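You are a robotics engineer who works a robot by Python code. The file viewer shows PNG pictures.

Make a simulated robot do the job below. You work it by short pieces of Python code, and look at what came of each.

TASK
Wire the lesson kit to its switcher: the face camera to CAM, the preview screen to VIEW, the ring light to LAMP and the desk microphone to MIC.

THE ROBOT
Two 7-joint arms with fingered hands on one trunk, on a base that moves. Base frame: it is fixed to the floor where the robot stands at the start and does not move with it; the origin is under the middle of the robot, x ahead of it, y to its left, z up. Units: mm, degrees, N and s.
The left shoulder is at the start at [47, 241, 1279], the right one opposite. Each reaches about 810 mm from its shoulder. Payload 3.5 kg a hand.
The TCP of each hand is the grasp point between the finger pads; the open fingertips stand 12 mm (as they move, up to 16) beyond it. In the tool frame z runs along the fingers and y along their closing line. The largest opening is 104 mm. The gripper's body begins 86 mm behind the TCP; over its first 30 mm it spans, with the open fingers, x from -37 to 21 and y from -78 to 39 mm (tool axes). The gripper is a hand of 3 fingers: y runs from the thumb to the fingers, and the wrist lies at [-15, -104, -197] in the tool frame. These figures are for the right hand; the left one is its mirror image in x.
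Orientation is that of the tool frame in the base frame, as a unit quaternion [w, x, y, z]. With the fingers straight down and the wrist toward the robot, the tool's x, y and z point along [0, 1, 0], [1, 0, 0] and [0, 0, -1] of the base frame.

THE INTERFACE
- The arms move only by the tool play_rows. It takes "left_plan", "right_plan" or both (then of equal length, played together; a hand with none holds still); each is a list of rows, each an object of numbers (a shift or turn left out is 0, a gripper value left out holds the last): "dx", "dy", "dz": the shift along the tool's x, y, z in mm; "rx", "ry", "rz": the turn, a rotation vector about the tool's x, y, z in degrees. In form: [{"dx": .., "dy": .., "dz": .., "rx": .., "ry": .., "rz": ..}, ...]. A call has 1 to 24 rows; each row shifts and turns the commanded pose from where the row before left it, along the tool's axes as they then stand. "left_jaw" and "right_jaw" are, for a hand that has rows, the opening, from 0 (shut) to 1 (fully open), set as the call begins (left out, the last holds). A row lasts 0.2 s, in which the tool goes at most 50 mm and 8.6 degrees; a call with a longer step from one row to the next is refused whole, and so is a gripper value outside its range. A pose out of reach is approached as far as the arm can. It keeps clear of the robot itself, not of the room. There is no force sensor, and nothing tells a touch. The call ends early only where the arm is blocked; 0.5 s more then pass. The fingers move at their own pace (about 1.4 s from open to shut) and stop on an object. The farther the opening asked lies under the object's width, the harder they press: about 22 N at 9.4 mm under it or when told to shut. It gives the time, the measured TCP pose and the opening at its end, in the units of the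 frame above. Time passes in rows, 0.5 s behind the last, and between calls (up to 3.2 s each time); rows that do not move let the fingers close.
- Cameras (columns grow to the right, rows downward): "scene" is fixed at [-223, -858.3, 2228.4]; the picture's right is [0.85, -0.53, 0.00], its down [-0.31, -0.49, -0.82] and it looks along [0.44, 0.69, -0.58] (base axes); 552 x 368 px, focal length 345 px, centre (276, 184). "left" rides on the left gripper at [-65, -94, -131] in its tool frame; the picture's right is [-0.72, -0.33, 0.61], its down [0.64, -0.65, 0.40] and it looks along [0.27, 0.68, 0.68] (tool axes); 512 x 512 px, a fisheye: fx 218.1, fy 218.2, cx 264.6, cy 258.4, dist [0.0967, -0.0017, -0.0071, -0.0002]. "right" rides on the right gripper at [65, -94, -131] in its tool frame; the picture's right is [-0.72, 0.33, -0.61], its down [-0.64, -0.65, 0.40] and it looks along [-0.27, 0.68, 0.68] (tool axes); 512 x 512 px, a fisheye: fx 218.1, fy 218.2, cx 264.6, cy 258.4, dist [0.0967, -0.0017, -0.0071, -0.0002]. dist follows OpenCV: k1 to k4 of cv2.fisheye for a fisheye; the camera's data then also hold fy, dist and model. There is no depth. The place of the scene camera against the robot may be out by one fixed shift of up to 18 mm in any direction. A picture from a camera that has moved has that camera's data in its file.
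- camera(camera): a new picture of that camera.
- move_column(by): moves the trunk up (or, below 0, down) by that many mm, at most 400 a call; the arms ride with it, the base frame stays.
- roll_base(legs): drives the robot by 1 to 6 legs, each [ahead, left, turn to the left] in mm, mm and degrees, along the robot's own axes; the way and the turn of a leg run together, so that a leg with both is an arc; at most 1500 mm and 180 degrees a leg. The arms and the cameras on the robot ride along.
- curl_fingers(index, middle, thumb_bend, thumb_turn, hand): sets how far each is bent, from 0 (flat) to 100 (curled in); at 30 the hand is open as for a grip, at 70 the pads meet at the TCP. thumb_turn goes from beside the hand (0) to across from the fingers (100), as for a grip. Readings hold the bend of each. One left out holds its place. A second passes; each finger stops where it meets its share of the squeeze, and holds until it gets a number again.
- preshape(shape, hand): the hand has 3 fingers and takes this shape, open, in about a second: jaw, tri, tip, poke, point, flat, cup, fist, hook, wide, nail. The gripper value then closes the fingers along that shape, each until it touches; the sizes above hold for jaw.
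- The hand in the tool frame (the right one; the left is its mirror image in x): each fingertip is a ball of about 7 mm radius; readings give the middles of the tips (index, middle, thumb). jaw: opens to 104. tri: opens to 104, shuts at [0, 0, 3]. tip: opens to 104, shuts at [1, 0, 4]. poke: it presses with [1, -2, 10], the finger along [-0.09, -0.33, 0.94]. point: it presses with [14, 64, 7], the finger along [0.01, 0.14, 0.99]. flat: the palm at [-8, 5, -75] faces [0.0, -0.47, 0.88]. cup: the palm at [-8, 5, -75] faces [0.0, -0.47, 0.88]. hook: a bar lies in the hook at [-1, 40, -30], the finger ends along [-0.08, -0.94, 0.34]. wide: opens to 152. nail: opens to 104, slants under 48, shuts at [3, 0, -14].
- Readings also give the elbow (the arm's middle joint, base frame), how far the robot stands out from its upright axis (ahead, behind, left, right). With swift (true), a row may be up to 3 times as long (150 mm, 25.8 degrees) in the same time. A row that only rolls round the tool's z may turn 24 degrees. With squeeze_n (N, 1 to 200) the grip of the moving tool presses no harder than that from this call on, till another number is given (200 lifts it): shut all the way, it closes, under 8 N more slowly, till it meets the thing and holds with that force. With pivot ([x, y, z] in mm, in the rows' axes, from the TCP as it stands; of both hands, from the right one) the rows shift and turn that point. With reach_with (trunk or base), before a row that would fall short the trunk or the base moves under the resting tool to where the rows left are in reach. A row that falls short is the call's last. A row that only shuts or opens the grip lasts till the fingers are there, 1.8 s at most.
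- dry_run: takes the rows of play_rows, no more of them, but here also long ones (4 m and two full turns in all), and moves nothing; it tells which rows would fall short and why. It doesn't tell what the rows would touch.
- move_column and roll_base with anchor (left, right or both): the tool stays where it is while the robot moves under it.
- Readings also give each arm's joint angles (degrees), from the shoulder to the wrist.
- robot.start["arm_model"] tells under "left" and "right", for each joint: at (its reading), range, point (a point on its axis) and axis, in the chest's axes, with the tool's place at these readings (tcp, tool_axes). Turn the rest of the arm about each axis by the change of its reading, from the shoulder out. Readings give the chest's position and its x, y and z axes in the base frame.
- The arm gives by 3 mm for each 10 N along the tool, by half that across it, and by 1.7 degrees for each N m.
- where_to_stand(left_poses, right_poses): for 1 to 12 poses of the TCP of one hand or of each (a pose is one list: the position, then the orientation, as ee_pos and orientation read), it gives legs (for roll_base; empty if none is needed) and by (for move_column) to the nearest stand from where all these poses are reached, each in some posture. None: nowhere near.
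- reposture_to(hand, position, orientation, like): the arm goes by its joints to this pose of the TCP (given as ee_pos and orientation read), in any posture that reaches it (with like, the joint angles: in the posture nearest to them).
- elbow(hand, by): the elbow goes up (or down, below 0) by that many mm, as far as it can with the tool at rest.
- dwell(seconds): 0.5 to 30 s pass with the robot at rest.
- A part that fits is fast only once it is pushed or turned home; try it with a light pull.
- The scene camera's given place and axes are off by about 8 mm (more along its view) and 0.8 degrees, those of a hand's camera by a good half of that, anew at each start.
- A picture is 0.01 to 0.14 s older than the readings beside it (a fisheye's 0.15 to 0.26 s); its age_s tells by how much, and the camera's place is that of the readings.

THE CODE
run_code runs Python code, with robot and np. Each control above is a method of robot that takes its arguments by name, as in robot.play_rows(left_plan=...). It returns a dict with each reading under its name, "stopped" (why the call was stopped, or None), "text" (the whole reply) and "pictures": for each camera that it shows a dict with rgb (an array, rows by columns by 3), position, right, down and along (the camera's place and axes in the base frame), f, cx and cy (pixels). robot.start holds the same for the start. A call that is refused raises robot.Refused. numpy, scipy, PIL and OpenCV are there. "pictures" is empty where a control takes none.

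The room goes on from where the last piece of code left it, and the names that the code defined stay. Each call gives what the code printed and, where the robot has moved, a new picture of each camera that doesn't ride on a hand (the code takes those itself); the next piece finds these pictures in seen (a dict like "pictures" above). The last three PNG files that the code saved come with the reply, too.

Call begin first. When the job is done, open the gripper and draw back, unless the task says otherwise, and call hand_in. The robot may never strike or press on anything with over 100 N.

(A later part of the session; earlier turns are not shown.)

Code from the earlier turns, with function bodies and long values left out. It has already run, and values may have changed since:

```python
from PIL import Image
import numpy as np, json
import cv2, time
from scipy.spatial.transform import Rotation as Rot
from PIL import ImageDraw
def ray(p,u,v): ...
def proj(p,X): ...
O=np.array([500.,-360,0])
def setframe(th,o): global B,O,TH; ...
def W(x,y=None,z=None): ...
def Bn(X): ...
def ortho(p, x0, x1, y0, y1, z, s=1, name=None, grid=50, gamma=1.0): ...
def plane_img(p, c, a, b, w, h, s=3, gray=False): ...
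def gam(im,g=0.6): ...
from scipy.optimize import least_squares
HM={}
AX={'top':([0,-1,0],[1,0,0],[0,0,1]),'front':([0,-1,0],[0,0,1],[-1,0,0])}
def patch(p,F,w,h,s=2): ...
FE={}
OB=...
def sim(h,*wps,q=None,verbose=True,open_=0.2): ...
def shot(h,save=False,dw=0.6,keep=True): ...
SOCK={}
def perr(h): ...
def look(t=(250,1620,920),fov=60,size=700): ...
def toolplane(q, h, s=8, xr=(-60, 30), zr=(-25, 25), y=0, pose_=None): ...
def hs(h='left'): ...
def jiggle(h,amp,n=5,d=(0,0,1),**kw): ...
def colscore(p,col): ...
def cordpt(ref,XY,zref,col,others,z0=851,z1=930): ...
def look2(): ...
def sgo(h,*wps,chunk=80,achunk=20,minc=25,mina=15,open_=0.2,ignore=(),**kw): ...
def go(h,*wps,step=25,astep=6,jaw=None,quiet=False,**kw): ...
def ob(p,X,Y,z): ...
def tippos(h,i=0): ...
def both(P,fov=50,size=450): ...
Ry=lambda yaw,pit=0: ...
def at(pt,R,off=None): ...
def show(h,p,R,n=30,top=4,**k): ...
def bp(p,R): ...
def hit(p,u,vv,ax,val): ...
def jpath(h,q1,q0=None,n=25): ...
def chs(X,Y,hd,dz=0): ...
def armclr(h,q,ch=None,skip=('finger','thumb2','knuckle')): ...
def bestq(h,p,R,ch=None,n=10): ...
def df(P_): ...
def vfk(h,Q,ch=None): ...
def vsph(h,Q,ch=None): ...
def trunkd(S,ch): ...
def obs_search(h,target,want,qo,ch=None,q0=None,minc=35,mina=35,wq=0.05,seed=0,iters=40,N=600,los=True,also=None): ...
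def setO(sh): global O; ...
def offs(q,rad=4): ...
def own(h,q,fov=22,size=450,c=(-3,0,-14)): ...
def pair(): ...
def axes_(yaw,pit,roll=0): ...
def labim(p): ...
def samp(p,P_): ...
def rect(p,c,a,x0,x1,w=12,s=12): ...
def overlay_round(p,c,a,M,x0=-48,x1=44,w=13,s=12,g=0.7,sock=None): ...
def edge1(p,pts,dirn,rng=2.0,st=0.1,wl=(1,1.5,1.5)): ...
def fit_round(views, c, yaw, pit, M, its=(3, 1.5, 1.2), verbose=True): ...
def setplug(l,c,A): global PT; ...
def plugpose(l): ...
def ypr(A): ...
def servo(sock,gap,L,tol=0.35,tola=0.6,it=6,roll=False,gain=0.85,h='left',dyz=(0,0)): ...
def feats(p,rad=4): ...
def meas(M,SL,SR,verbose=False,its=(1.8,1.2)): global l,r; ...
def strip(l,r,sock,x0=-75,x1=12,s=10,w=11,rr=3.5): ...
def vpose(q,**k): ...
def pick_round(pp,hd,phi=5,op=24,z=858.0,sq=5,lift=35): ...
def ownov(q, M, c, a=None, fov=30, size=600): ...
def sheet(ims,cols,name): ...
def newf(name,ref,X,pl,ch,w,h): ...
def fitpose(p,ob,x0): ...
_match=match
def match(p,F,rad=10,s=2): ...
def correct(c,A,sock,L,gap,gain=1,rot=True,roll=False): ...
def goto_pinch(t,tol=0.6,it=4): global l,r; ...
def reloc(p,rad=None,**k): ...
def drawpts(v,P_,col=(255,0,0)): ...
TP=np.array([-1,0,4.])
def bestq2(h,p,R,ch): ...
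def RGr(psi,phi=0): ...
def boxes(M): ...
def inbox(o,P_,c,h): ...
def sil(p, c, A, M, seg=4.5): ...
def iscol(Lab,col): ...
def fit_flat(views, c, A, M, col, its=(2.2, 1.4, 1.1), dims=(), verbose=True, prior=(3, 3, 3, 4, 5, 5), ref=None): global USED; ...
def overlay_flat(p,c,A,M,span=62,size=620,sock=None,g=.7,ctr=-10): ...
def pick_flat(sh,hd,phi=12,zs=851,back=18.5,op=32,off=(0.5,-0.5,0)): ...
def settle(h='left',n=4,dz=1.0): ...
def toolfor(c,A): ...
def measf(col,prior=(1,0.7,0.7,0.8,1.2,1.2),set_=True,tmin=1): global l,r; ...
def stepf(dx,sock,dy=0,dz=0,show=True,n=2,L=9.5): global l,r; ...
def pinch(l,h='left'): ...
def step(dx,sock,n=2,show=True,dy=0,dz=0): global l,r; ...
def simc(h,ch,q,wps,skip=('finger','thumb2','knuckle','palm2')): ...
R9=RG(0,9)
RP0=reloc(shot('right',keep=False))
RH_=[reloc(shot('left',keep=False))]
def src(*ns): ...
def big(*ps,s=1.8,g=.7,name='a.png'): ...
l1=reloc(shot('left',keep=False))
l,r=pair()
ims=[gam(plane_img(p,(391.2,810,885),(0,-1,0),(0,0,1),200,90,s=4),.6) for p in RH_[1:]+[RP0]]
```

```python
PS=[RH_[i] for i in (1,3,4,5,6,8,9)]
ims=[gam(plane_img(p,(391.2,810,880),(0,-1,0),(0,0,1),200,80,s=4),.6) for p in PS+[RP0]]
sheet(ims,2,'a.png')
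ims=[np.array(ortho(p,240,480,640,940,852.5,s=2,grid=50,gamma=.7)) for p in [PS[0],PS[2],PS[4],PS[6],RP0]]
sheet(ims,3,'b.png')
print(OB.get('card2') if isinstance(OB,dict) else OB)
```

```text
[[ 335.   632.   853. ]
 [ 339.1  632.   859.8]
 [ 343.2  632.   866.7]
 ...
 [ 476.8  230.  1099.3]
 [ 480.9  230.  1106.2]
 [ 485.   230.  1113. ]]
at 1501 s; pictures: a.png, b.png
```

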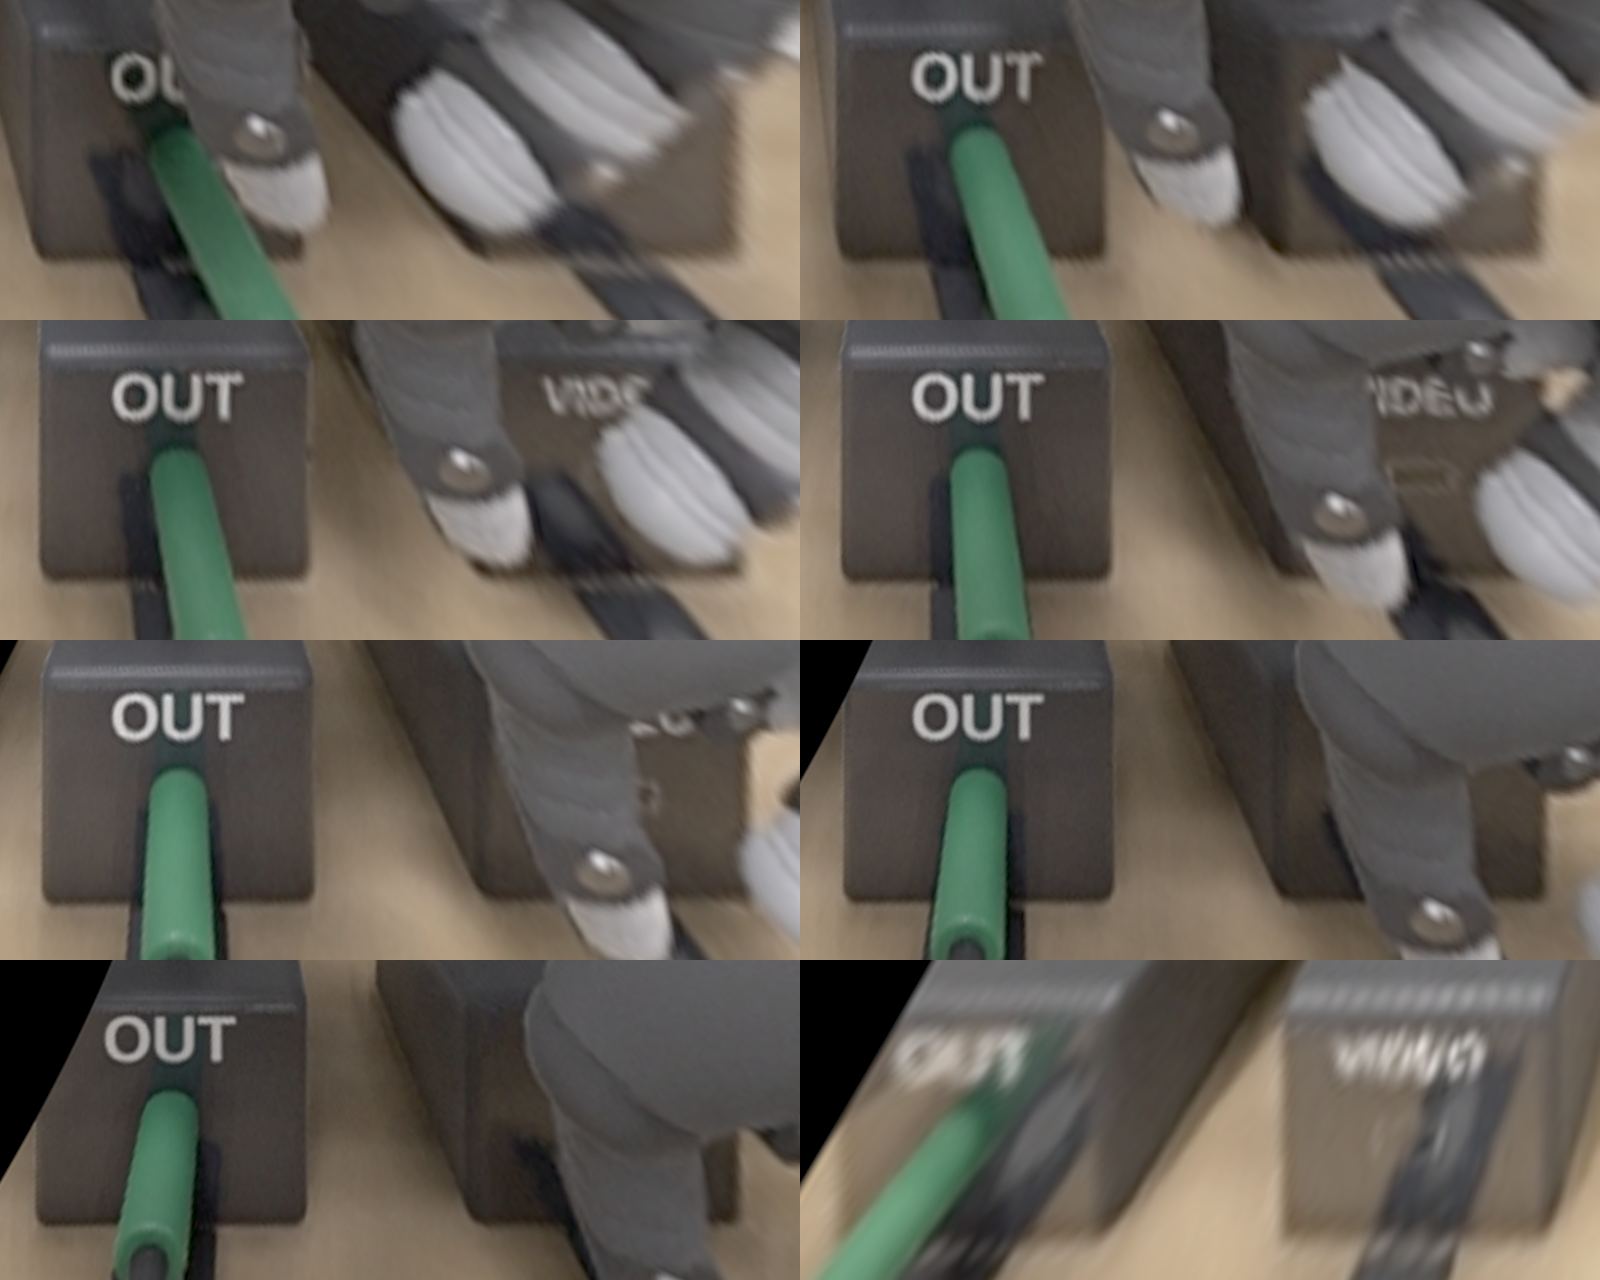

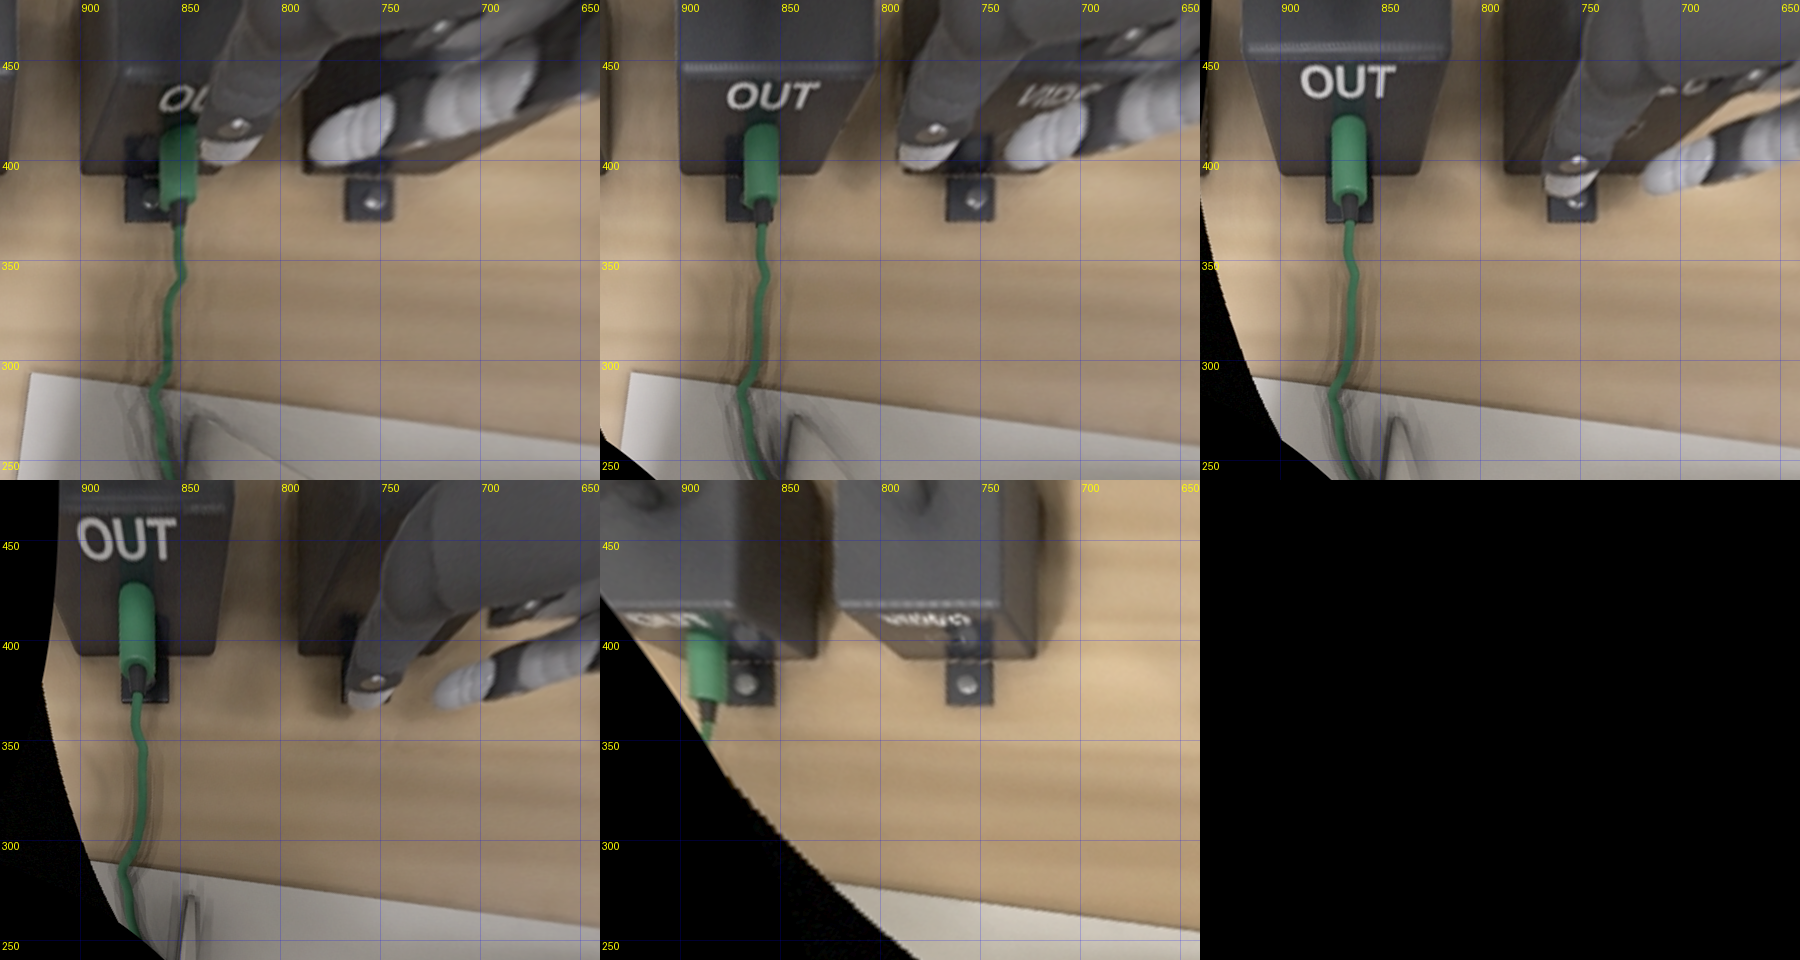

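```python
AX['card2']=([0,-1,0],[0.5,0,0.866],[-0.866,0,0.5])
ims=[gam(plane_img(p,(400,520,965),(0,-1,0),(0.5,0,0.866),300,280,s=1.6),.8) for p in [PS[0],PS[3],PS[6],RP0]]
ims+=[cv2.resize(np.dstack([HM['left']*255 if HM['left'].max()<=1 else HM['left']]*3).astype(np.uint8)//2+l['rgb']//2,(512,512))]
sheet(ims,3,'a.png'); print(HM['left'].dtype,HM['left'].max())
```

```text
uint8 1
at 1501 s; pictures: a.png
```

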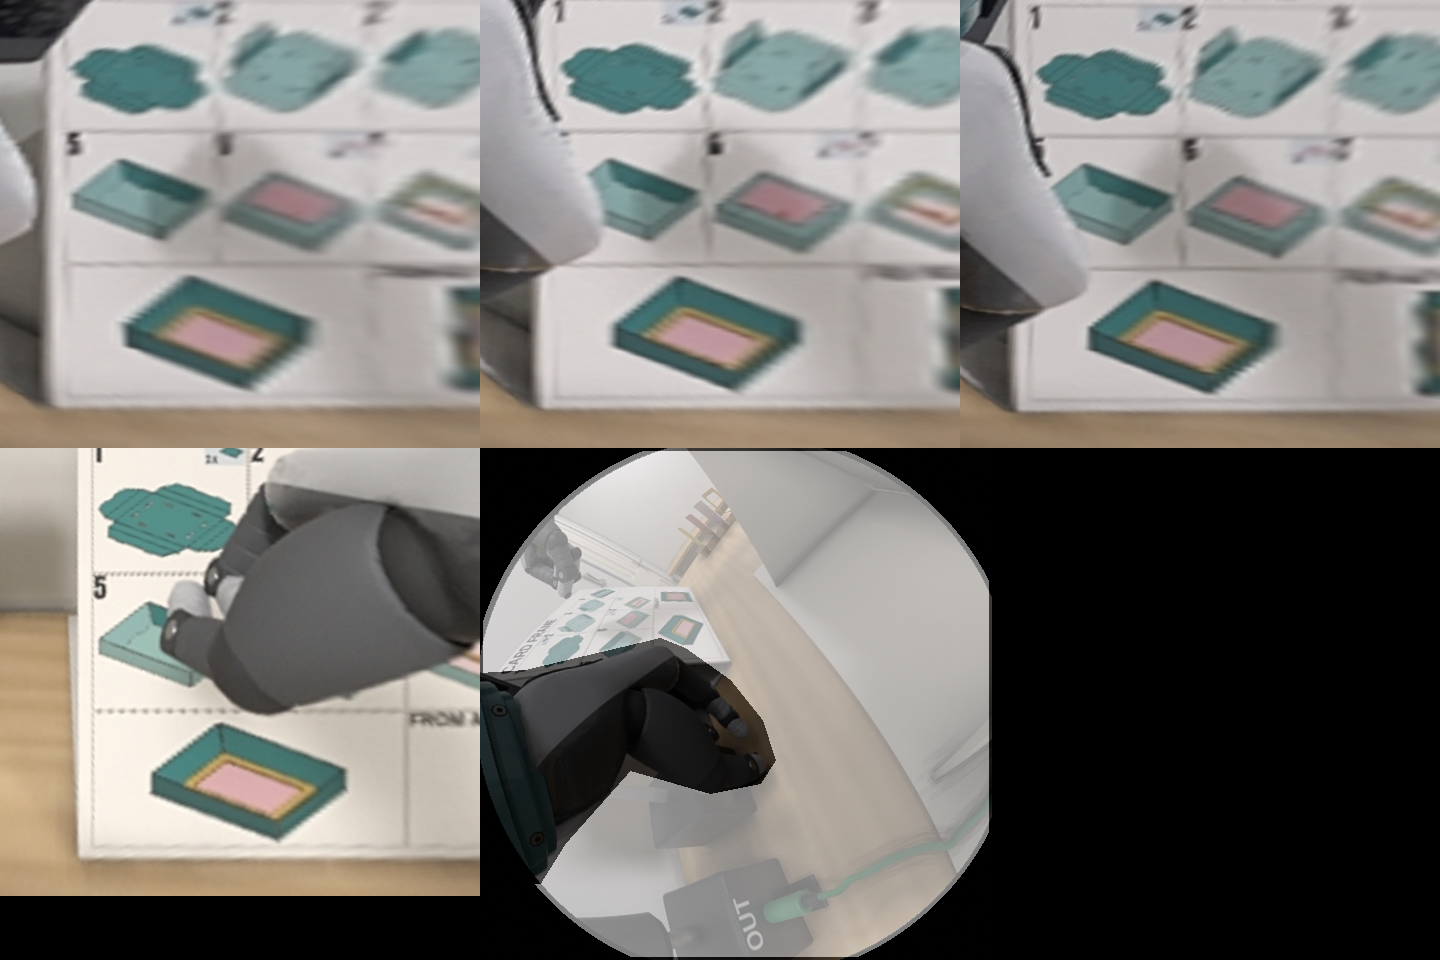

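```python
def rawp(p):
    # undo the reloc shift
    q=dict(p); x=p.get('shift',np.zeros(6)); D=Rot.from_rotvec(B@np.radians(x[3:])).as_matrix(); q['position']=p['position']-B@x[:3]
    for k in['right','down','along']: q[k]=D.T@p[k]
    q.pop('shift',None); return q
def mkp(p,x):
    o=dict(p); D=Rot.from_rotvec(B@np.radians(x[3:])).as_matrix(); o['position']=p['position']+B@x[:3]
    for k in['right','down','along']: o[k]=D@p[k]
    o['shift']=np.array(x); return o
c2=lambda Y,u:(400+0.5*u,Y,965+0.866*u)
NEW={'tUT':((391.4,858.5,899.5),'front','gray',24,16,6),'mBR':((391.2,832.5,856),'front','gray',14,14,6),'mBL':((391.2,898.5,856),'front','gray',14,14,6),
 'sBL':((391.2,789,856),'front','gray',16,14,6),'sBR':((391.2,724.5,856),'front','gray',14,14,3),'fS':((378,755.5,853),'top','gray',32,24,3),
 'kink':((287,872,856),'top','teal',24,30,6),'c2a':(c2(532.5,-69),'card2','gray',130,80,8),'c2b':(c2(484,7.5),'card2','gray',90,55,8),'c2c':(c2(579,89),'card2','gray',90,55,8),'c2d':(c2(484,93),'card2','gray',90,55,8)}
PP=[rawp(p) for p in RH_]; XS=np.array([p['shift'] for p in RH_]); XS[9]=XS[8]
LF={}
for n,(X,pl,ch,w,h,i) in NEW.items():
    F=dict(X=np.array(X,float),pl=pl,ch=ch,w=w,h=h,ri=i); ref=mkp(PP[i],XS[i]); F['T']=patch(ref,F,w,h)[0]; F['uv']=proj(ref,W(F['X'])); LF[n]=F
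def ba(PP,XS,LF,rad):
    obs=[]
    for i,p in enumerate(PP):
        q=mkp(p,XS[i])
        for n,F in list(LF.items())+list(FE.items()):
            m=_match(q,F,rad*(3 if F['pl']=='card2' else 1))
            if m and m[1]>0.85: obs.append((i,n,m[0]))
    names=list(LF); X0=np.array([LF[n]['X'] for n in names]); N=len(PP)
    def un(v): return v[:6*N].reshape(N,6),v[6*N:6*N+3*len(names)].reshape(-1,3),v[-6:]
    def res(v,info=False):
        xs,Xs,g=un(v); out=[]
        for i in range(N):
            o=[(n,u) for j,n,u in obs if j==i]
            if not o: continue
            q=mkp({k:PP[i][k] for k in['f','fy','cx','cy','dist','model','position','right','down','along']},xs[i]); P=np.array([Xs[names.index(n)] if n in LF else FE[n]['X'] for n,_ in o]); e=proj(q,P@B.T+O)-np.array([u for _,u in o]); out.append(e.ravel()/0.15)
            if info: print(i,np.round(xs[i],2).tolist(),' '.join('%s(%.1f,%.1f)'%(n,*x) for (n,_),x in zip(o,e)))
        nn=np.array([AX[LF[n]['pl']][2] for n in names]); sg=np.array([8 if LF[n]['pl']=='card2' or n=='kink' else 0.3 if n=='tUT' else 1.0 for n in names])
        return np.r_[np.concatenate(out),((xs-g)/[1,1,1,.17,.17,.17]).ravel(),g/[5,5,5,.1,.1,.1],((Xs-np.array([NEW[n][0] for n in names]))*nn).sum(1)/sg,(Xs-X0).ravel()/20]
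    s=least_squares(res,np.r_[XS.ravel(),X0.ravel(),XS.mean(0)],loss='soft_l1',f_scale=2); res(s.x,True); xs,Xs,g=un(s.x)
    for n,X in zip(names,Xs):
        F=LF[n]; F['X']=X; F['T']=patch(mkp(PP[F['ri']],xs[F['ri']]),F,F['w'],F['h'])[0]
    print({n:np.round(X,1).tolist() for n,X in zip(names,Xs)},np.round(g,2)); return xs
XS=ba(PP,XS,LF,4); XS=ba(PP,XS,LF,3)
```

```text
0 [1.21, -0.28, 0.25, -0.1, -0.03, -0.11] sBR(-0.0,0.0) c2c(-0.0,-0.0) tCAM(-0.0,-0.0) tVIEW(-0.1,-0.0) tMIC(0.0,0.1) sCAM(-0.0,0.0) b2(0.0,0.1) b3(0.0,-0.1) b4(0.1,0.1) corner(0.1,-0.0)
1 [0.8, -1.06, 0.65, -0.09, -0.01, -0.07] mBL(0.0,-0.2) c2a(-0.0,-0.0) c2b(0.0,-0.0) c2c(0.0,0.0) tMIC(0.1,0.1) b4(-0.0,0.0) corner(-0.1,0.0)
2 [0.82, -0.99, 0.65, -0.1, 0.0, -0.08] mBL(0.1,-0.1) c2a(-0.0,-0.0) c2b(0.0,-0.0) c2c(0.0,0.0) tMIC(0.0,0.1) b4(-0.0,0.0) corner(-0.1,0.0)
3 [0.8, -1.69, 0.36, -0.02, -0.07, 0.01] tUT(0.0,0.0) mBR(-0.2,-0.0) mBL(0.1,0.1) c2a(0.0,-0.0) c2b(0.0,-0.0) c2d(0.0,0.0) tOUTm(0.0,0.0) corner(-0.0,-0.0)
4 [0.7, -1.5, 0.51, -0.01, -0.08, 0.0] tUT(-0.0,-0.0) mBR(0.0,-0.0) mBL(0.1,0.2) kink(-0.1,0.1) c2a(0.0,0.0) c2b(-0.0,-0.0) c2d(-0.0,-0.0) tOUTm(-0.0,-0.1) corner(0.0,-0.1)
5 [1.04, -2.81, 0.61, 0.02, -0.07, 0.04] tUT(0.0,0.0) mBR(-0.0,-0.1) mBL(0.1,0.2) kink(-0.1,-0.0) c2b(-0.0,-0.0) c2d(0.0,-0.0) tOUTm(-0.0,-0.0)
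6 [1.69, -1.06, 0.42, 0.11, -0.09, -0.0] tUT(0.1,0.0) mBR(-0.1,0.1) mBL(-0.1,0.0) sBL(0.0,-0.2) kink(0.0,0.0) c2b(-0.0,0.1) c2d(0.0,0.0) tOUTm(0.0,-0.0)
7 [1.51, -0.92, 0.35, 0.12, -0.13, 0.02] tUT(0.1,-0.0) mBR(-0.1,0.0) mBL(-0.1,-0.0) kink(0.1,0.0) c2b(-0.0,0.0) c2d(0.0,0.0) tOUTm(0.0,-0.0)
8 [0.25, -0.48, 0.67, 0.01, -0.01, 0.14] tUT(-0.0,0.0) mBR(0.2,0.1) mBL(-0.1,-0.1) sBL(-0.0,0.1) kink(0.0,-0.1) c2b(0.0,-0.0) c2d(-0.0,-0.0) tOUTm(-0.1,0.0)
9 [0.42, -1.82, 0.37, -0.11, 0.08, 0.02] tUT(-0.1,-0.0) mBR(0.1,-0.0) mBL(0.0,-0.0) sBL(0.0,0.1) c2b(0.0,0.0) c2d(-0.0,-0.0)
{'tUT': [391.4, 858.5, 899.4], 'mBR': [394.3, 832.0, 852.2], 'mBL': [394.6, 899.4, 851.9], 'sBL': [391.9, 788.9, 855.0], 'sBR': [391.2, 723.8, 855.0], 'fS': [378.0, 755.5, 853.0], 'kink': [286.4, 871.1, 873.3], 'c2a': [368.6, 525.1, 903.3], 'c2b': [411.0, 465.4, 969.9], 'c2c': [446.9, 580.4, 1044.0], 'c2d': [456.5, 464.3, 1047.8]} [ 0.9 -1.2  0.5 -0.  -0.  -0. ]
0 [1.08, -0.6, -0.02, -0.08, -0.11, 0.01] sBR(0.0,-0.0) kink(-0.4,0.6) c2c(-0.1,-0.1) tCAM(-0.0,0.0) tVIEW(-0.1,-0.0) tMIC(0.1,0.0) sCAM(-0.0,0.1) b2(0.0,0.1) b3(0.0,-0.2) b4(0.1,-0.1) corner(0.4,-0.2)
1 [0.87, -1.08, 0.6, -0.09, -0.01, -0.06] mBL(0.1,-0.2) kink(-0.2,0.1) c2a(0.0,-0.0) c2b(-0.0,-0.1) c2c(0.0,0.0) tMIC(0.1,0.1) b4(-0.0,0.1) corner(-0.0,0.0)
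2 [0.9, -1.01, 0.54, -0.1, -0.01, -0.07] mBL(0.1,-0.2) kink(-0.2,0.1) c2a(-0.0,-0.0) c2b(-0.0,-0.1) c2c(0.0,0.0) tMIC(0.1,0.1) b4(-0.1,0.0) corner(0.0,-0.0)
3 [0.48, -1.61, 0.3, -0.03, -0.14, 0.01] tUT(-0.0,-0.0) mBR(-0.1,-0.1) mBL(0.2,0.1) kink(0.1,0.0) c2a(0.0,0.0) c2b(0.0,-0.0) c2d(-0.0,-0.0) tOUTm(-0.0,-0.0) corner(-0.1,-0.0)
4 [0.01, -1.61, 0.89, 0.05, -0.16, 0.03] tUT(-0.0,-0.0) mBR(0.0,-0.0) mBL(0.1,0.1) kink(0.3,-0.2) c2a(-0.0,0.1) c2b(-0.0,-0.0) c2d(0.0,-0.0) tOUTm(-0.1,-0.0) corner(-0.6,0.1)
5 [0.23, -3.05, 1.36, 0.14, -0.11, 0.07] tUT(0.0,0.0) mBR(-0.1,-0.1) mBL(0.0,0.1) kink(0.0,-0.0) c2b(-0.0,0.0) c2d(0.0,0.0) tOUTm(-0.0,0.0)
6 [0.86, -1.42, 0.88, 0.24, -0.19, 0.04] tUT(0.1,0.0) mBR(-0.1,0.1) mBL(-0.1,0.0) sBL(-0.1,-0.2) kink(0.0,0.0) c2b(0.0,0.1) c2d(0.0,0.0) tOUTm(0.1,-0.0)
7 [0.7, -1.27, 0.82, 0.24, -0.22, 0.05] tUT(0.1,0.0) mBR(-0.1,0.0) mBL(-0.2,0.0) kink(0.1,-0.0) c2b(0.0,0.0) c2d(0.0,0.0) tOUTm(0.0,-0.0)
8 [-0.58, -0.92, 1.11, 0.18, -0.08, 0.17] tUT(-0.0,0.0) mBR(0.1,0.1) mBL(-0.2,-0.1) sBL(0.1,0.1) kink(0.0,-0.1) c2b(-0.0,-0.0) c2d(-0.0,0.0) tOUTm(-0.1,-0.0)
9 [-0.22, -2.16, 0.63, 0.05, 0.02, 0.02] tUT(-0.1,-0.0) mBR(0.1,-0.0) mBL(0.0,-0.0) sBL(-0.0,0.0) c2b(0.0,0.1) c2d(-0.0,-0.1)
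{'tUT': [391.5, 858.5, 899.3], 'mBR': [394.4, 832.0, 852.0], 'mBL': [394.3, 899.5, 852.4], 'sBL': [391.8, 788.6, 855.0], 'sBR': [391.2, 724.6, 855.1], 'fS': [378.0, 755.5, 853.0], 'kink': [285.8, 871.1, 873.0], 'c2a': [371.1, 516.3, 900.4], 'c2b': [413.9, 455.1, 968.5], 'c2c': [450.7, 577.4, 1045.5], 'c2d': [459.7, 455.3, 1048.3]} [ 0.4 -1.4  0.7  0.  -0.1  0. ]
at 1501 s; pictures: none, as the robot has not moved
```

```python
HM0=HM['left'].copy()
yy,xx=np.mgrid[:512,:512]
# tighter mask: pixels that stay the same over the rehearsal pictures and lie inside the old mask's hole are the hand
stack=np.array([p['rgb'].astype(float).mean(-1) for p in RH_]); 
m=Image.new('L',(512,512),1); d=ImageDraw.Draw(m)
poly=[(0,415),(75,425),(130,398),(215,378),(310,352),(345,360),(365,385),(430,428),(452,455),(487,495),(483,524),(455,524),(425,500),(440,548),(500,545),(518,560),(514,590),(450,615),(405,627),(340,600),(268,552),(225,625),(140,705),(110,775),(0,775)]
d.polygon([(x/1.8,y/1.8) for x,y in poly],fill=0); mm=np.array(m); mm[np.hypot(xx-264.6,yy-258.4)>263]=0; mm[:2]=0;mm[-2:]=0;mm[:,-2:]=0
HM['left']=mm
LF.pop('kink'); NEW.pop('kink')
for n in('mBR','mBL'): LF[n]['X']=np.array(NEW[n][0],float); LF[n]['T']=patch(mkp(PP[6],XS[6]),LF[n],14,14)[0]
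XS=ba(PP,XS,LF,3); XS=ba(PP,XS,LF,3)
q=mkp(PP[5],XS[5]); 
for n in('sCAM','sCAMERA','sVIEW'):
    F=dict(FE[n]); F['X']=np.array([391.2,755.7,880.8]); T=F['T']; F['T']=T[2:-2,5:-5]; F['w']-=5;F['h']-=2
    HM['left']=np.ones((512,512),np.uint8); m_=_match(q,F,3); HM['left']=mm
    if m_: 
        o=Bn(q['position']); dd=B.T@ray(q,m_[0]) if 'ray' in globals() else None
        print(n,m_[1],m_[0]-proj(q,W(F['X'])), None if dd is None else o+dd*(391.2-o[0])/dd[0]-(0,FE[n]['X'][1]-SOCK[n[1:]][1],FE[n]['X'][2]-SOCK[n[1:]][2]))
ims=[]
for i in (4,5,6):
    im=Image.fromarray(gam(plane_img(mkp(PP[i],XS[i]),(391.2,755.7,880.8),(0,-1,0),(0,0,1),76,66,s=8),.5)); d=ImageDraw.Draw(im,'RGBA')
    d.line([(304,0),(304,528)],fill=(0,255,255,70)); d.line([(0,264),(608,264)],fill=(0,255,255,70)); ims.append(im)
for i in (4,5,6):
    im=Image.fromarray(gam(plane_img(mkp(PP[i],XS[i]),SOCK['MICRO'],(0,-1,0),(0,0,1),76,66,s=8),.5)); d=ImageDraw.Draw(im,'RGBA')
    d.line([(304,0),(304,528)],fill=(0,255,255,70)); d.line([(0,264),(608,264)],fill=(0,255,255,70)); ims.append(im)
sheet(ims,3,'a.png')
```

```text
0 [1.21, -0.45, 0.22, -0.07, -0.04, -0.06] sBR(-0.1,0.0) fS(-0.1,0.0) tCAM(-0.0,-0.0) tVIEW(-0.1,-0.0) tMIC(0.1,0.1) sCAM(-0.1,0.0) b2(0.0,0.1) b3(0.0,-0.2) b4(0.1,0.0) corner(0.2,-0.0)
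1 [0.7, -0.94, 0.6, -0.13, -0.05, -0.08] mBL(0.1,-0.3) sBR(0.0,-0.0) fS(-0.1,0.0) c2a(0.0,0.0) c2b(0.0,-0.0) c2c(-0.0,-0.0) tMIC(0.0,0.1) b4(-0.0,0.0) corner(-0.1,0.1)
2 [0.65, -0.9, 0.55, -0.13, -0.06, -0.08] mBL(0.1,-0.2) sBR(-0.1,-0.0) fS(-0.2,0.1) c2a(0.1,-0.0) c2b(0.0,-0.0) c2c(-0.0,-0.0) tMIC(0.0,0.1) b4(-0.0,0.0) corner(-0.1,0.0)
3 [0.97, -1.49, 0.46, -0.06, -0.01, -0.04] tUT(0.0,0.0) mBR(-0.2,-0.1) mBL(-0.1,0.2) sBR(0.1,0.0) fS(0.2,-0.1) c2a(-0.0,-0.0) c2b(-0.0,-0.0) c2c(0.0,0.0) c2d(-0.0,0.0) tOUTm(0.0,0.0) corner(-0.0,-0.1)
4 [0.66, -1.37, 0.67, -0.04, -0.06, -0.03] tUT(0.0,0.0) mBR(-0.0,-0.0) mBL(-0.0,0.2) fS(0.1,-0.0) c2a(0.0,-0.0) c2b(-0.0,-0.0) c2d(0.0,0.0) tOUTm(-0.0,0.0) corner(-0.1,-0.1)
5 [1.08, -2.6, 0.79, -0.02, -0.02, -0.02] tUT(0.1,0.0) mBR(-0.1,-0.1) mBL(0.0,0.1) c2a(-0.0,-0.0) c2b(-0.0,0.0) c2d(0.1,0.0) tOUTm(-0.0,-0.0)
6 [1.77, -0.85, 0.18, 0.06, -0.12, -0.05] tUT(0.1,0.0) mBR(-0.0,0.1) mBL(-0.1,0.0) sBL(0.0,-0.1) c2a(-0.0,0.0) c2b(-0.0,0.0) c2d(0.0,0.0) tOUTm(0.0,-0.0)
7 [1.68, -0.68, 0.19, 0.07, -0.12, -0.05] tUT(0.1,0.0) mBR(-0.0,0.1) mBL(-0.1,0.0) sBL(0.0,-0.1) c2a(-0.0,0.0) c2b(0.0,-0.0) c2d(0.0,0.0) tOUTm(0.0,-0.0)
8 [0.9, 0.06, 0.28, -0.08, 0.06, -0.02] tUT(-0.1,-0.0) mBR(0.1,0.1) mBL(0.1,-0.1) sBL(0.0,0.1) c2b(-0.0,-0.0) c2d(-0.0,-0.0) tOUTm(-0.1,-0.0)
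9 [0.61, -1.52, 0.15, -0.14, 0.08, -0.07] tUT(-0.2,-0.0) mBR(0.2,-0.0) mBL(0.0,-0.1) sBL(-0.0,0.1) c2b(0.0,0.0) c2d(-0.0,-0.1)
{'tUT': [391.4, 858.6, 899.3], 'mBR': [394.0, 831.9, 852.3], 'mBL': [394.6, 899.1, 851.5], 'sBL': [392.8, 788.0, 853.7], 'sBR': [391.8, 723.2, 853.6], 'fS': [377.8, 755.3, 852.8], 'c2a': [371.1, 517.0, 901.2], 'c2b': [412.2, 460.5, 969.6], 'c2c': [452.4, 577.9, 1046.6], 'c2d': [457.9, 460.4, 1048.3]} [ 1.  -1.1  0.4 -0.  -0.  -0. ]
0 [1.21, -0.42, 0.24, -0.09, -0.03, -0.06] sBR(-0.1,0.0) fS(-0.1,0.0) tCAM(-0.0,-0.0) tVIEW(-0.1,-0.0) tMIC(0.1,0.1) sCAM(-0.1,0.0) b2(0.0,0.1) b3(0.0,-0.2) b4(0.1,0.0) corner(0.1,-0.0)
1 [0.69, -0.88, 0.59, -0.15, -0.06, -0.09] mBL(0.0,-0.3) sBR(0.0,-0.0) fS(-0.1,0.0) c2a(0.0,-0.0) c2b(0.0,0.0) c2c(-0.0,-0.0) tMIC(0.1,0.1) b4(0.0,0.0) corner(-0.1,0.1)
2 [0.65, -0.83, 0.54, -0.16, -0.06, -0.08] mBL(0.1,-0.2) sBR(-0.0,-0.0) fS(-0.1,0.1) c2a(0.0,-0.0) c2b(0.0,0.0) c2c(-0.0,-0.0) tMIC(0.0,0.1) b4(-0.0,-0.0) corner(-0.0,0.0)
3 [1.0, -1.4, 0.42, -0.09, 0.0, -0.04] tUT(0.0,0.0) mBR(-0.2,-0.1) mBL(0.0,0.2) sBR(0.1,0.0) fS(0.2,-0.1) c2a(0.0,0.0) c2b(-0.0,-0.0) c2c(0.0,0.0) c2d(-0.0,0.0) tOUTm(0.0,-0.0) corner(-0.1,-0.1)
4 [0.73, -1.28, 0.63, -0.07, -0.04, -0.04] tUT(0.0,0.0) mBR(-0.0,-0.0) mBL(0.0,0.2) fS(0.1,-0.1) c2a(-0.0,0.0) c2b(-0.0,-0.0) c2d(0.0,-0.0) tOUTm(-0.0,-0.0) corner(-0.1,-0.1)
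5 [1.11, -2.54, 0.77, -0.04, -0.02, -0.02] tUT(0.1,-0.0) mBR(-0.1,-0.1) mBL(-0.0,0.1) c2a(0.0,-0.0) c2b(-0.0,0.0) c2d(0.0,0.0) tOUTm(-0.0,-0.0)
6 [1.85, -0.77, 0.16, 0.03, -0.11, -0.06] tUT(0.1,0.0) mBR(-0.0,0.1) mBL(-0.1,0.0) sBL(-0.0,-0.1) c2a(-0.0,0.0) c2b(-0.0,-0.0) c2d(0.0,0.0) tOUTm(0.0,-0.0)
7 [1.72, -0.6, 0.18, 0.04, -0.12, -0.06] tUT(0.1,0.0) mBR(-0.0,0.0) mBL(-0.1,0.0) sBL(-0.0,-0.1) c2a(-0.0,0.0) c2b(-0.0,-0.0) c2d(0.0,0.0) tOUTm(0.0,0.0)
8 [0.9, 0.12, 0.39, -0.1, 0.09, -0.02] tUT(-0.0,-0.0) mBR(0.2,0.1) mBL(0.0,-0.1) sBL(0.0,0.1) c2b(-0.0,0.0) c2d(-0.0,-0.0) tOUTm(-0.1,-0.0)
9 [0.59, -1.48, 0.18, -0.16, 0.08, -0.07] tUT(-0.1,-0.0) mBR(0.1,-0.0) mBL(0.1,-0.1) sBL(0.0,0.1) c2b(-0.0,0.0) c2d(-0.0,-0.1)
{'tUT': [391.4, 858.6, 899.3], 'mBR': [394.0, 832.0, 852.4], 'mBL': [394.6, 899.1, 851.7], 'sBL': [392.2, 788.3, 854.5], 'sBR': [391.8, 723.1, 853.5], 'fS': [377.5, 755.5, 852.9], 'c2a': [371.4, 516.1, 901.3], 'c2b': [412.1, 460.6, 969.8], 'c2c': [452.1, 580.1, 1047.9], 'c2d': [457.5, 461.3, 1048.5]} [ 1.  -1.   0.4 -0.1 -0.  -0. ]
Traceback (most recent call last):
  File "code224", line 17, in <module>
    o=Bn(q['position']); dd=B.T@ray(q,m_[0]) if 'ray' in globals() else None
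                                ~~~^^^^^^^^^
TypeError: ray() missing 1 required positional argument: 'v'
at 1501 s; pictures: none, as the robot has not moved
```

```python
def onplane(q,uv,X):
    s=least_squares(lambda v:proj(q,W((X,v[0],v[1])))-uv,[760,880]); return s.x
for i in (5,):
  q=mkp(PP[i],XS[i])
  for n in('sCAM','sCAMERA','sVIEW'):
    F=dict(FE[n]); F['X']=np.array([391.2,755.7,880.8]); T=F['T']; F['T']=T[2:-2,6:-6]; F['w']-=6;F['h']-=2
    HM['left']=np.ones((512,512),np.uint8); m_=_match(q,F,3); HM['left']=mm
    if m_: print(n,m_[1],onplane(q,m_[0],391.2)-(FE[n]['X']-SOCK[n[1:]])[1:])
ims=[]
for c in ((391.2,755.7,880.8),SOCK['MICRO']):
  for i in (4,5,6):
    im=Image.fromarray(gam(plane_img(mkp(PP[i],XS[i]),c,(0,-1,0),(0,0,1),76,66,s=8),.5)); d=ImageDraw.Draw(im,'RGBA')
    d.line([(304,0),(304,528)],fill=(0,255,255,70)); d.line([(0,264),(608,264)],fill=(0,255,255,70)); ims.append(im)
sheet(ims,3,'a.png')
```

```text
sCAM 0.7964450120925903 [754.9 880.9]
sCAMERA 0.8033246397972107 [755. 881.]
sVIEW 0.7922787070274353 [755.  880.9]
at 1501 s; pictures: a.png
```

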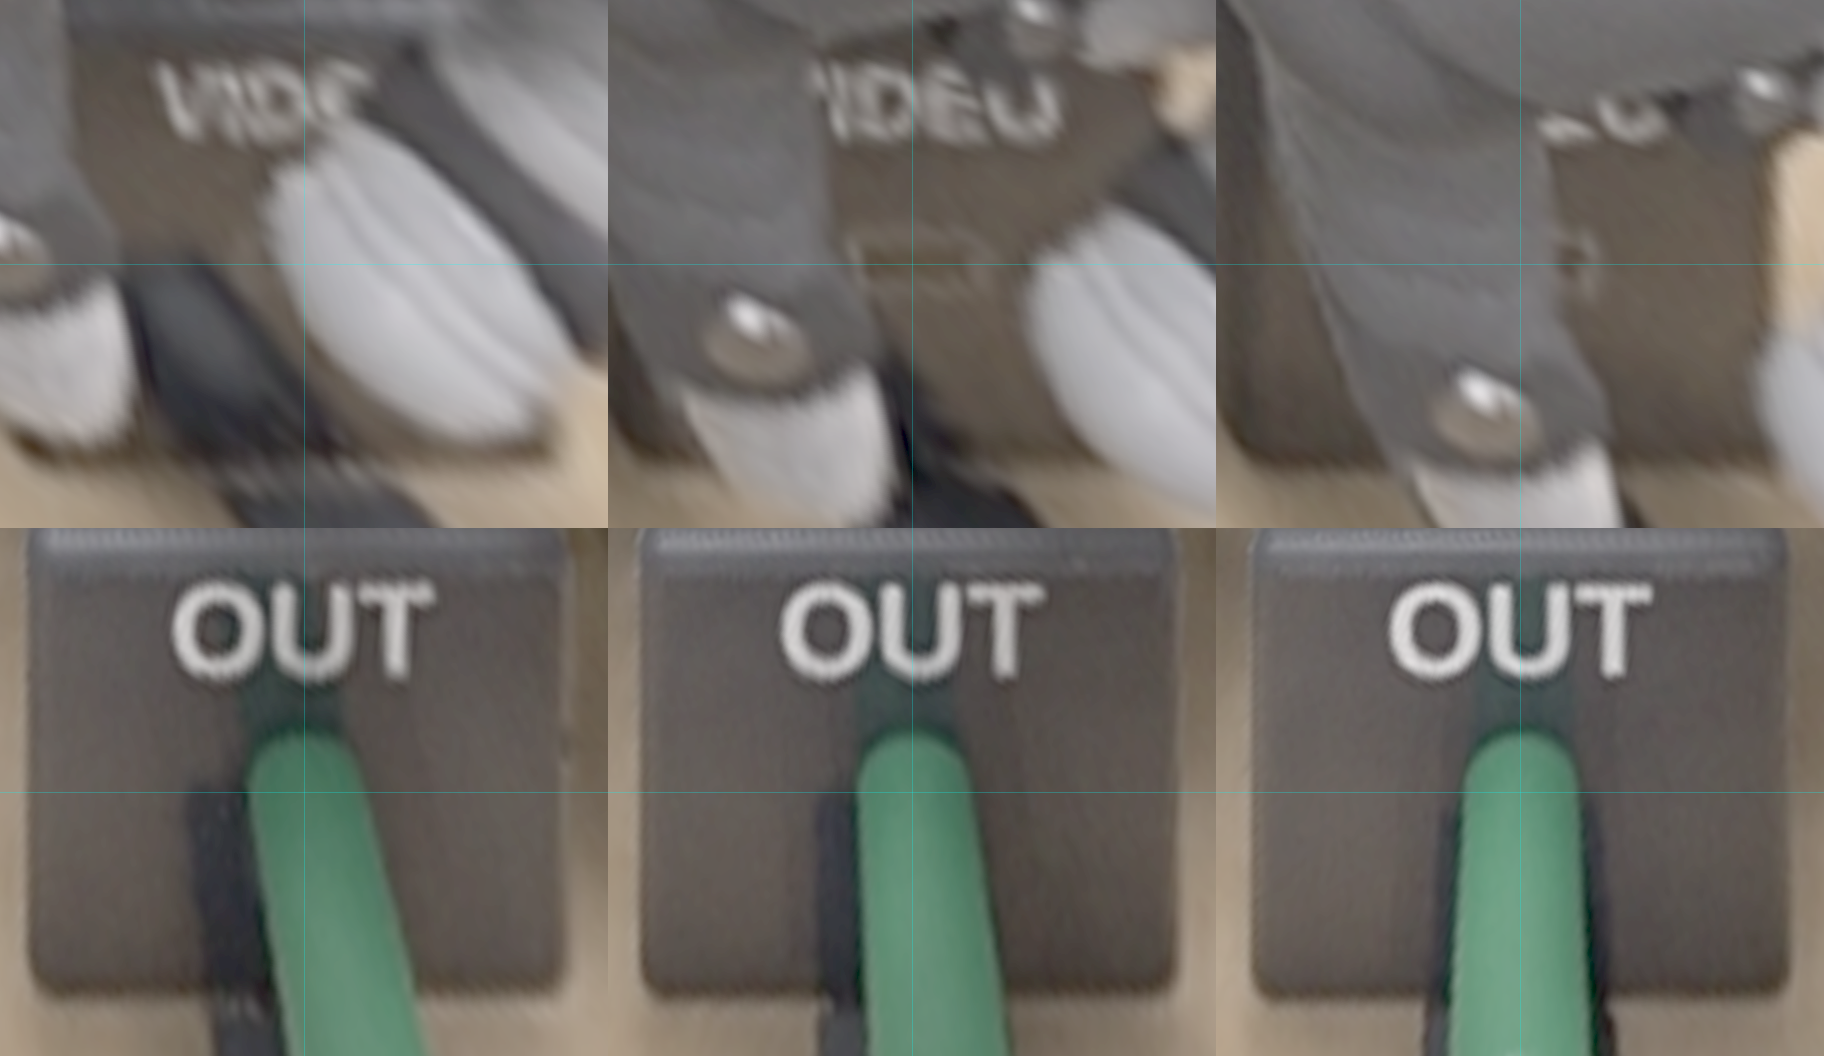

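```python
SOCK['SCREEN']=np.array([391.2,755.4,880.85])
go('left',at((363,760,881),R9,TP),step=4); l=shot('left',keep=False); RH_.append(l); PP.append(l); XS=np.vstack([XS,XS[9]])
XS=ba(PP,XS,LF,3)
def match(p,F,rad=10,s=2):
    if 'hands' in F and p['hand'] not in F['hands']: return None
    if 'near' in F and np.linalg.norm(Bn(p['position'])-F['near'][0])>F['near'][1]: return None
    return _match(p,F,rad,s)
ref=mkp(PP[10],XS[10]); c10=Bn(ref['position'])
for n in('tUT','mBR','mBL','sBL','c2a','c2b','c2d'):
    F=dict(LF[n]); 
    if n!='tUT':
        T,mk_=patch(ref,F,F['w'],F['h']); print(n,mk_.min())
        if mk_.min()>0: F['T']=T
    F['hands']=('left',); F['near']=(c10,70 if n[0]!='c' else 45); FE[n]=F
for i in (6,8,9,10):
    q=reloc(PP[i]); print(i,q['nf'],np.round(q['shift'],2),np.round(XS[i],2),np.round(vpose(q)[0]-vpose(mkp(PP[i],XS[i]))[0],2))
big(l)
```

```text
left at [363.7 758.3 882.8] err [ 0.4 -1.7 -2.3] [0.  0.1 0.1] w 20.6
0 [1.21, -0.45, 0.24, -0.08, -0.03, -0.06] sBR(-0.1,0.0) fS(-0.1,0.0) tCAM(-0.0,-0.0) tVIEW(-0.1,-0.0) tMIC(0.1,0.1) sCAM(-0.1,0.0) b2(0.0,0.1) b3(0.0,-0.2) b4(0.1,0.0) corner(0.1,-0.0)
1 [0.78, -0.9, 0.62, -0.14, -0.03, -0.08] mBL(0.0,-0.3) sBR(0.0,-0.0) fS(-0.1,0.0) c2a(0.0,0.0) c2b(0.0,-0.0) c2c(-0.0,0.0) tMIC(0.1,0.1) b4(-0.0,0.0) corner(-0.0,0.1)
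2 [0.73, -0.86, 0.57, -0.15, -0.04, -0.08] mBL(0.1,-0.2) sBR(-0.0,-0.0) fS(-0.1,0.1) c2a(0.1,-0.0) c2b(0.0,-0.0) c2c(-0.0,0.0) tMIC(0.1,0.1) b4(-0.0,-0.0) corner(-0.0,0.0)
3 [0.91, -1.45, 0.39, -0.08, -0.03, -0.04] tUT(0.0,0.0) mBR(-0.2,-0.1) mBL(0.1,0.2) sBR(0.1,0.0) fS(0.1,-0.1) c2a(-0.0,0.0) c2b(-0.0,-0.0) c2c(0.1,-0.0) c2d(-0.0,0.0) tOUTm(0.0,0.0) corner(-0.1,-0.1)
4 [0.71, -1.28, 0.61, -0.07, -0.05, -0.04] tUT(0.0,0.0) mBR(-0.0,-0.0) mBL(0.0,0.2) fS(0.1,-0.0) c2a(-0.0,-0.0) c2b(-0.0,-0.0) c2d(0.0,-0.0) tOUTm(-0.0,-0.0) corner(-0.1,-0.1)
5 [1.03, -2.56, 0.77, -0.03, -0.04, -0.01] tUT(0.1,-0.0) mBR(-0.1,-0.1) mBL(0.0,0.1) c2a(-0.0,-0.0) c2b(-0.0,0.0) c2d(0.0,0.0) tOUTm(-0.0,-0.0)
6 [1.75, -0.81, 0.19, 0.04, -0.13, -0.05] tUT(0.1,0.0) mBR(-0.0,0.1) mBL(-0.1,0.0) sBL(-0.0,-0.1) c2a(0.0,0.0) c2b(-0.0,0.0) c2d(0.0,0.0) tOUTm(0.0,-0.0)
7 [1.66, -0.64, 0.21, 0.05, -0.12, -0.05] tUT(0.1,0.0) mBR(-0.0,0.1) mBL(-0.1,0.0) sBL(-0.0,-0.1) c2a(-0.0,0.0) c2b(-0.0,0.0) c2d(0.0,0.0) tOUTm(0.0,0.0)
8 [0.73, 0.0, 0.52, -0.08, 0.08, 0.01] tUT(-0.0,0.0) mBR(0.1,0.0) mBL(0.0,-0.0) sBL(0.0,0.0) c2b(-0.0,0.0) c2d(-0.0,-0.0) tOUTm(-0.1,-0.0)
9 [0.52, -1.54, 0.26, -0.15, 0.09, -0.06] tUT(-0.1,-0.0) mBR(0.1,0.0) mBL(0.0,-0.1) sBL(0.0,0.0) c2b(0.0,0.0) c2d(-0.0,-0.1)
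10 [1.7, -1.29, 0.83, -0.11, -0.04, -0.08] tUT(-0.1,-0.0) mBR(0.1,-0.0) mBL(0.0,-0.0) sBL(0.0,0.1) c2a(-0.0,-0.0) c2b(0.0,0.0) c2c(-0.0,-0.0)
{'tUT': [391.4, 858.6, 899.2], 'mBR': [394.0, 832.0, 852.5], 'mBL': [394.6, 899.1, 851.8], 'sBL': [392.1, 788.2, 854.5], 'sBR': [391.8, 723.1, 853.3], 'fS': [377.2, 755.5, 852.9], 'c2a': [372.1, 513.9, 900.7], 'c2b': [411.9, 461.5, 969.9], 'c2c': [457.1, 572.0, 1049.3], 'c2d': [457.2, 461.9, 1048.5]} [ 1.1 -1.1  0.5 -0.1 -0.  -0. ]
mBR 1
mBL 1
sBL 1
c2a 1
c2b 1
c2d 1
6 8 [ 1.6 -0.9  0.3  0.1 -0.1 -0. ] [ 1.8 -0.8  0.2  0.  -0.1 -0.1] [-0.1 -0.1  0.1]
8 7 [ 0.5 -0.2  0.6 -0.1  0.   0. ] [ 0.7  0.   0.5 -0.1  0.1  0. ] [-0.1 -0.1  0.1]
9 6 [ 0.2 -1.8  0.3 -0.1  0.  -0. ] [ 0.5 -1.5  0.3 -0.1  0.1 -0.1] [-0.1 -0.1  0.1]
10 6 [ 1.8 -1.3  1.1 -0.1  0.  -0.1] [ 1.7 -1.3  0.8 -0.1 -0.  -0.1] [-0.  -0.   0.1]
at 1502 s; pictures: scene, a.png
```

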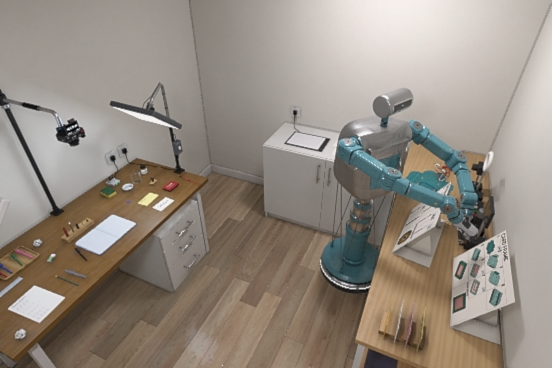

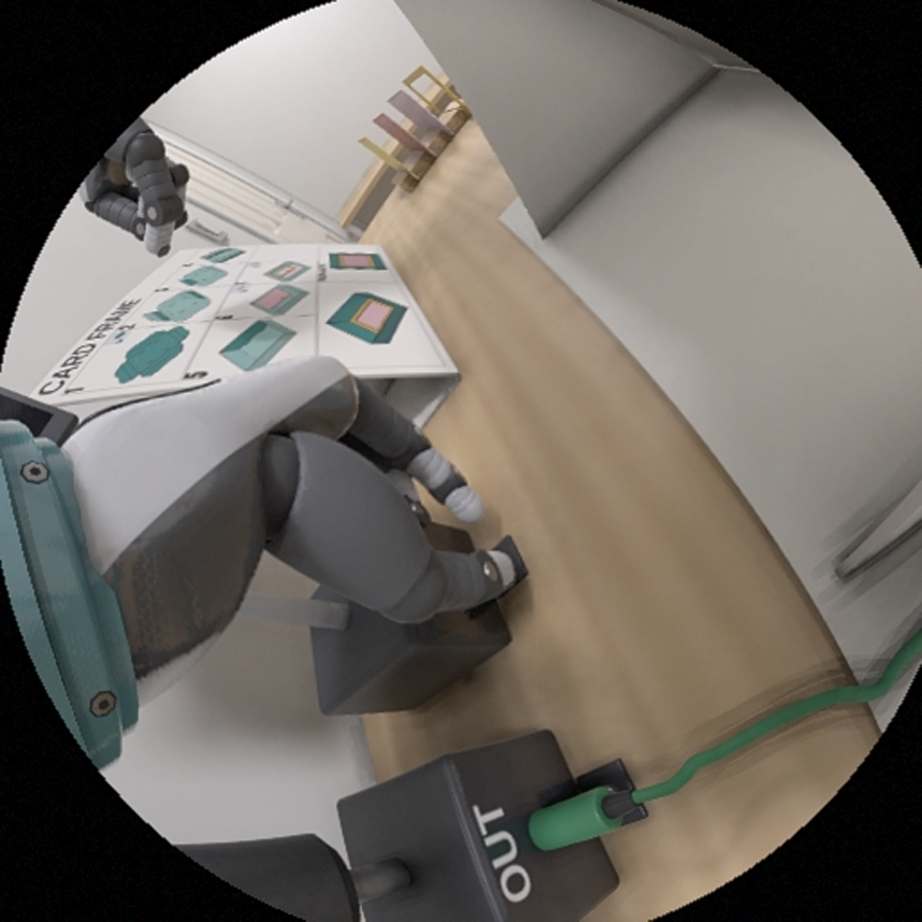

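```python
sgo('left',at((357,760,881),R9,TP),at((357,777,900),R9,TP),at((357,810,920),R9,TP),at((357,860,925),R9,TP),at((352,930,925),R9,TP),minc=12,chunk=25,ignore=('table',))
sim('left',at((340,1000,940),R9,TP),at((317,1093,940),R9,TP),at((317,1093,858),R9,TP),at((317,1093,940),R9,TP),at((340,1000,940),R9,TP),at((352,930,925),R9,TP),at((357,860,925),R9,TP),at((357,810,920),R9,TP),at((357,777,900),R9,TP),at((357,760,881),R9,TP))
l=reloc(shot('left',keep=False)); big(l)
```

```text
left at [352.2 928.4 929.1] err [-0.1 -1.6 -0. ] w 20.6 q [58, 69, -75, 105, 76, -37, -20] min clear (15, 'card', 'cam')
[ 340.4 1000.   944.1] ok q [55, 83, -75, 113, 85, -33, -30] margin 31 clear (51, 'boxes', 'finger') arms (318, 'knuckle', 'cam')
[ 317.4 1093.   944.1] ok q [50, 99, -80, 117, 108, -23, -57] margin 27 clear (66, 'boxes', 'finger') arms (369, 'knuckle', 'cam')
[ 317.4 1093.   862.1] ok q [46, 89, -87, 107, 115, -14, -69] margin 37 clear (21, 'table', 'finger') arms (422, 'upper', 'upper')
[ 317.4 1093.   944.1] ok q [51, 99, -81, 117, 108, -24, -56] margin 27 clear (49, 'table', 'finger') arms (423, 'knuckle', 'cam')
[ 340.4 1000.   944.1] ok q [54, 83, -74, 113, 85, -33, -30] margin 31 clear (61, 'boxes', 'finger') arms (343, 'knuckle', 'cam')
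[352.4 930.  929.1] ok q [56, 69, -73, 105, 76, -38, -21] margin 39 clear (43, 'boxes', 'finger') arms (295, 'knuckle', 'cam')
[357.4 860.  929.1] ok q [60, 56, -73, 98, 71, -43, -16] margin 46 clear (24, 'card', 'cam') arms (236, 'knuckle', 'thumb2')
[357.4 810.  924.1] ok q [62, 47, -74, 90, 68, -45, -14] margin 54 clear (19, 'card', 'cam') arms (192, 'knuckle', 'thumb2')
[357.4 777.  904.1] ok q [62, 40, -74, 83, 67, -43, -15] margin 61 clear (19, 'card', 'cam') arms (172, 'knuckle', 'thumb2')
[357.4 760.  885.1] ok q [62, 36, -75, 77, 67, -41, -16] margin 59 clear (16, 'boxes', 'finger') arms (168, 'palm2', 'thumb2')
at 1510 s; pictures: scene, a.png
```

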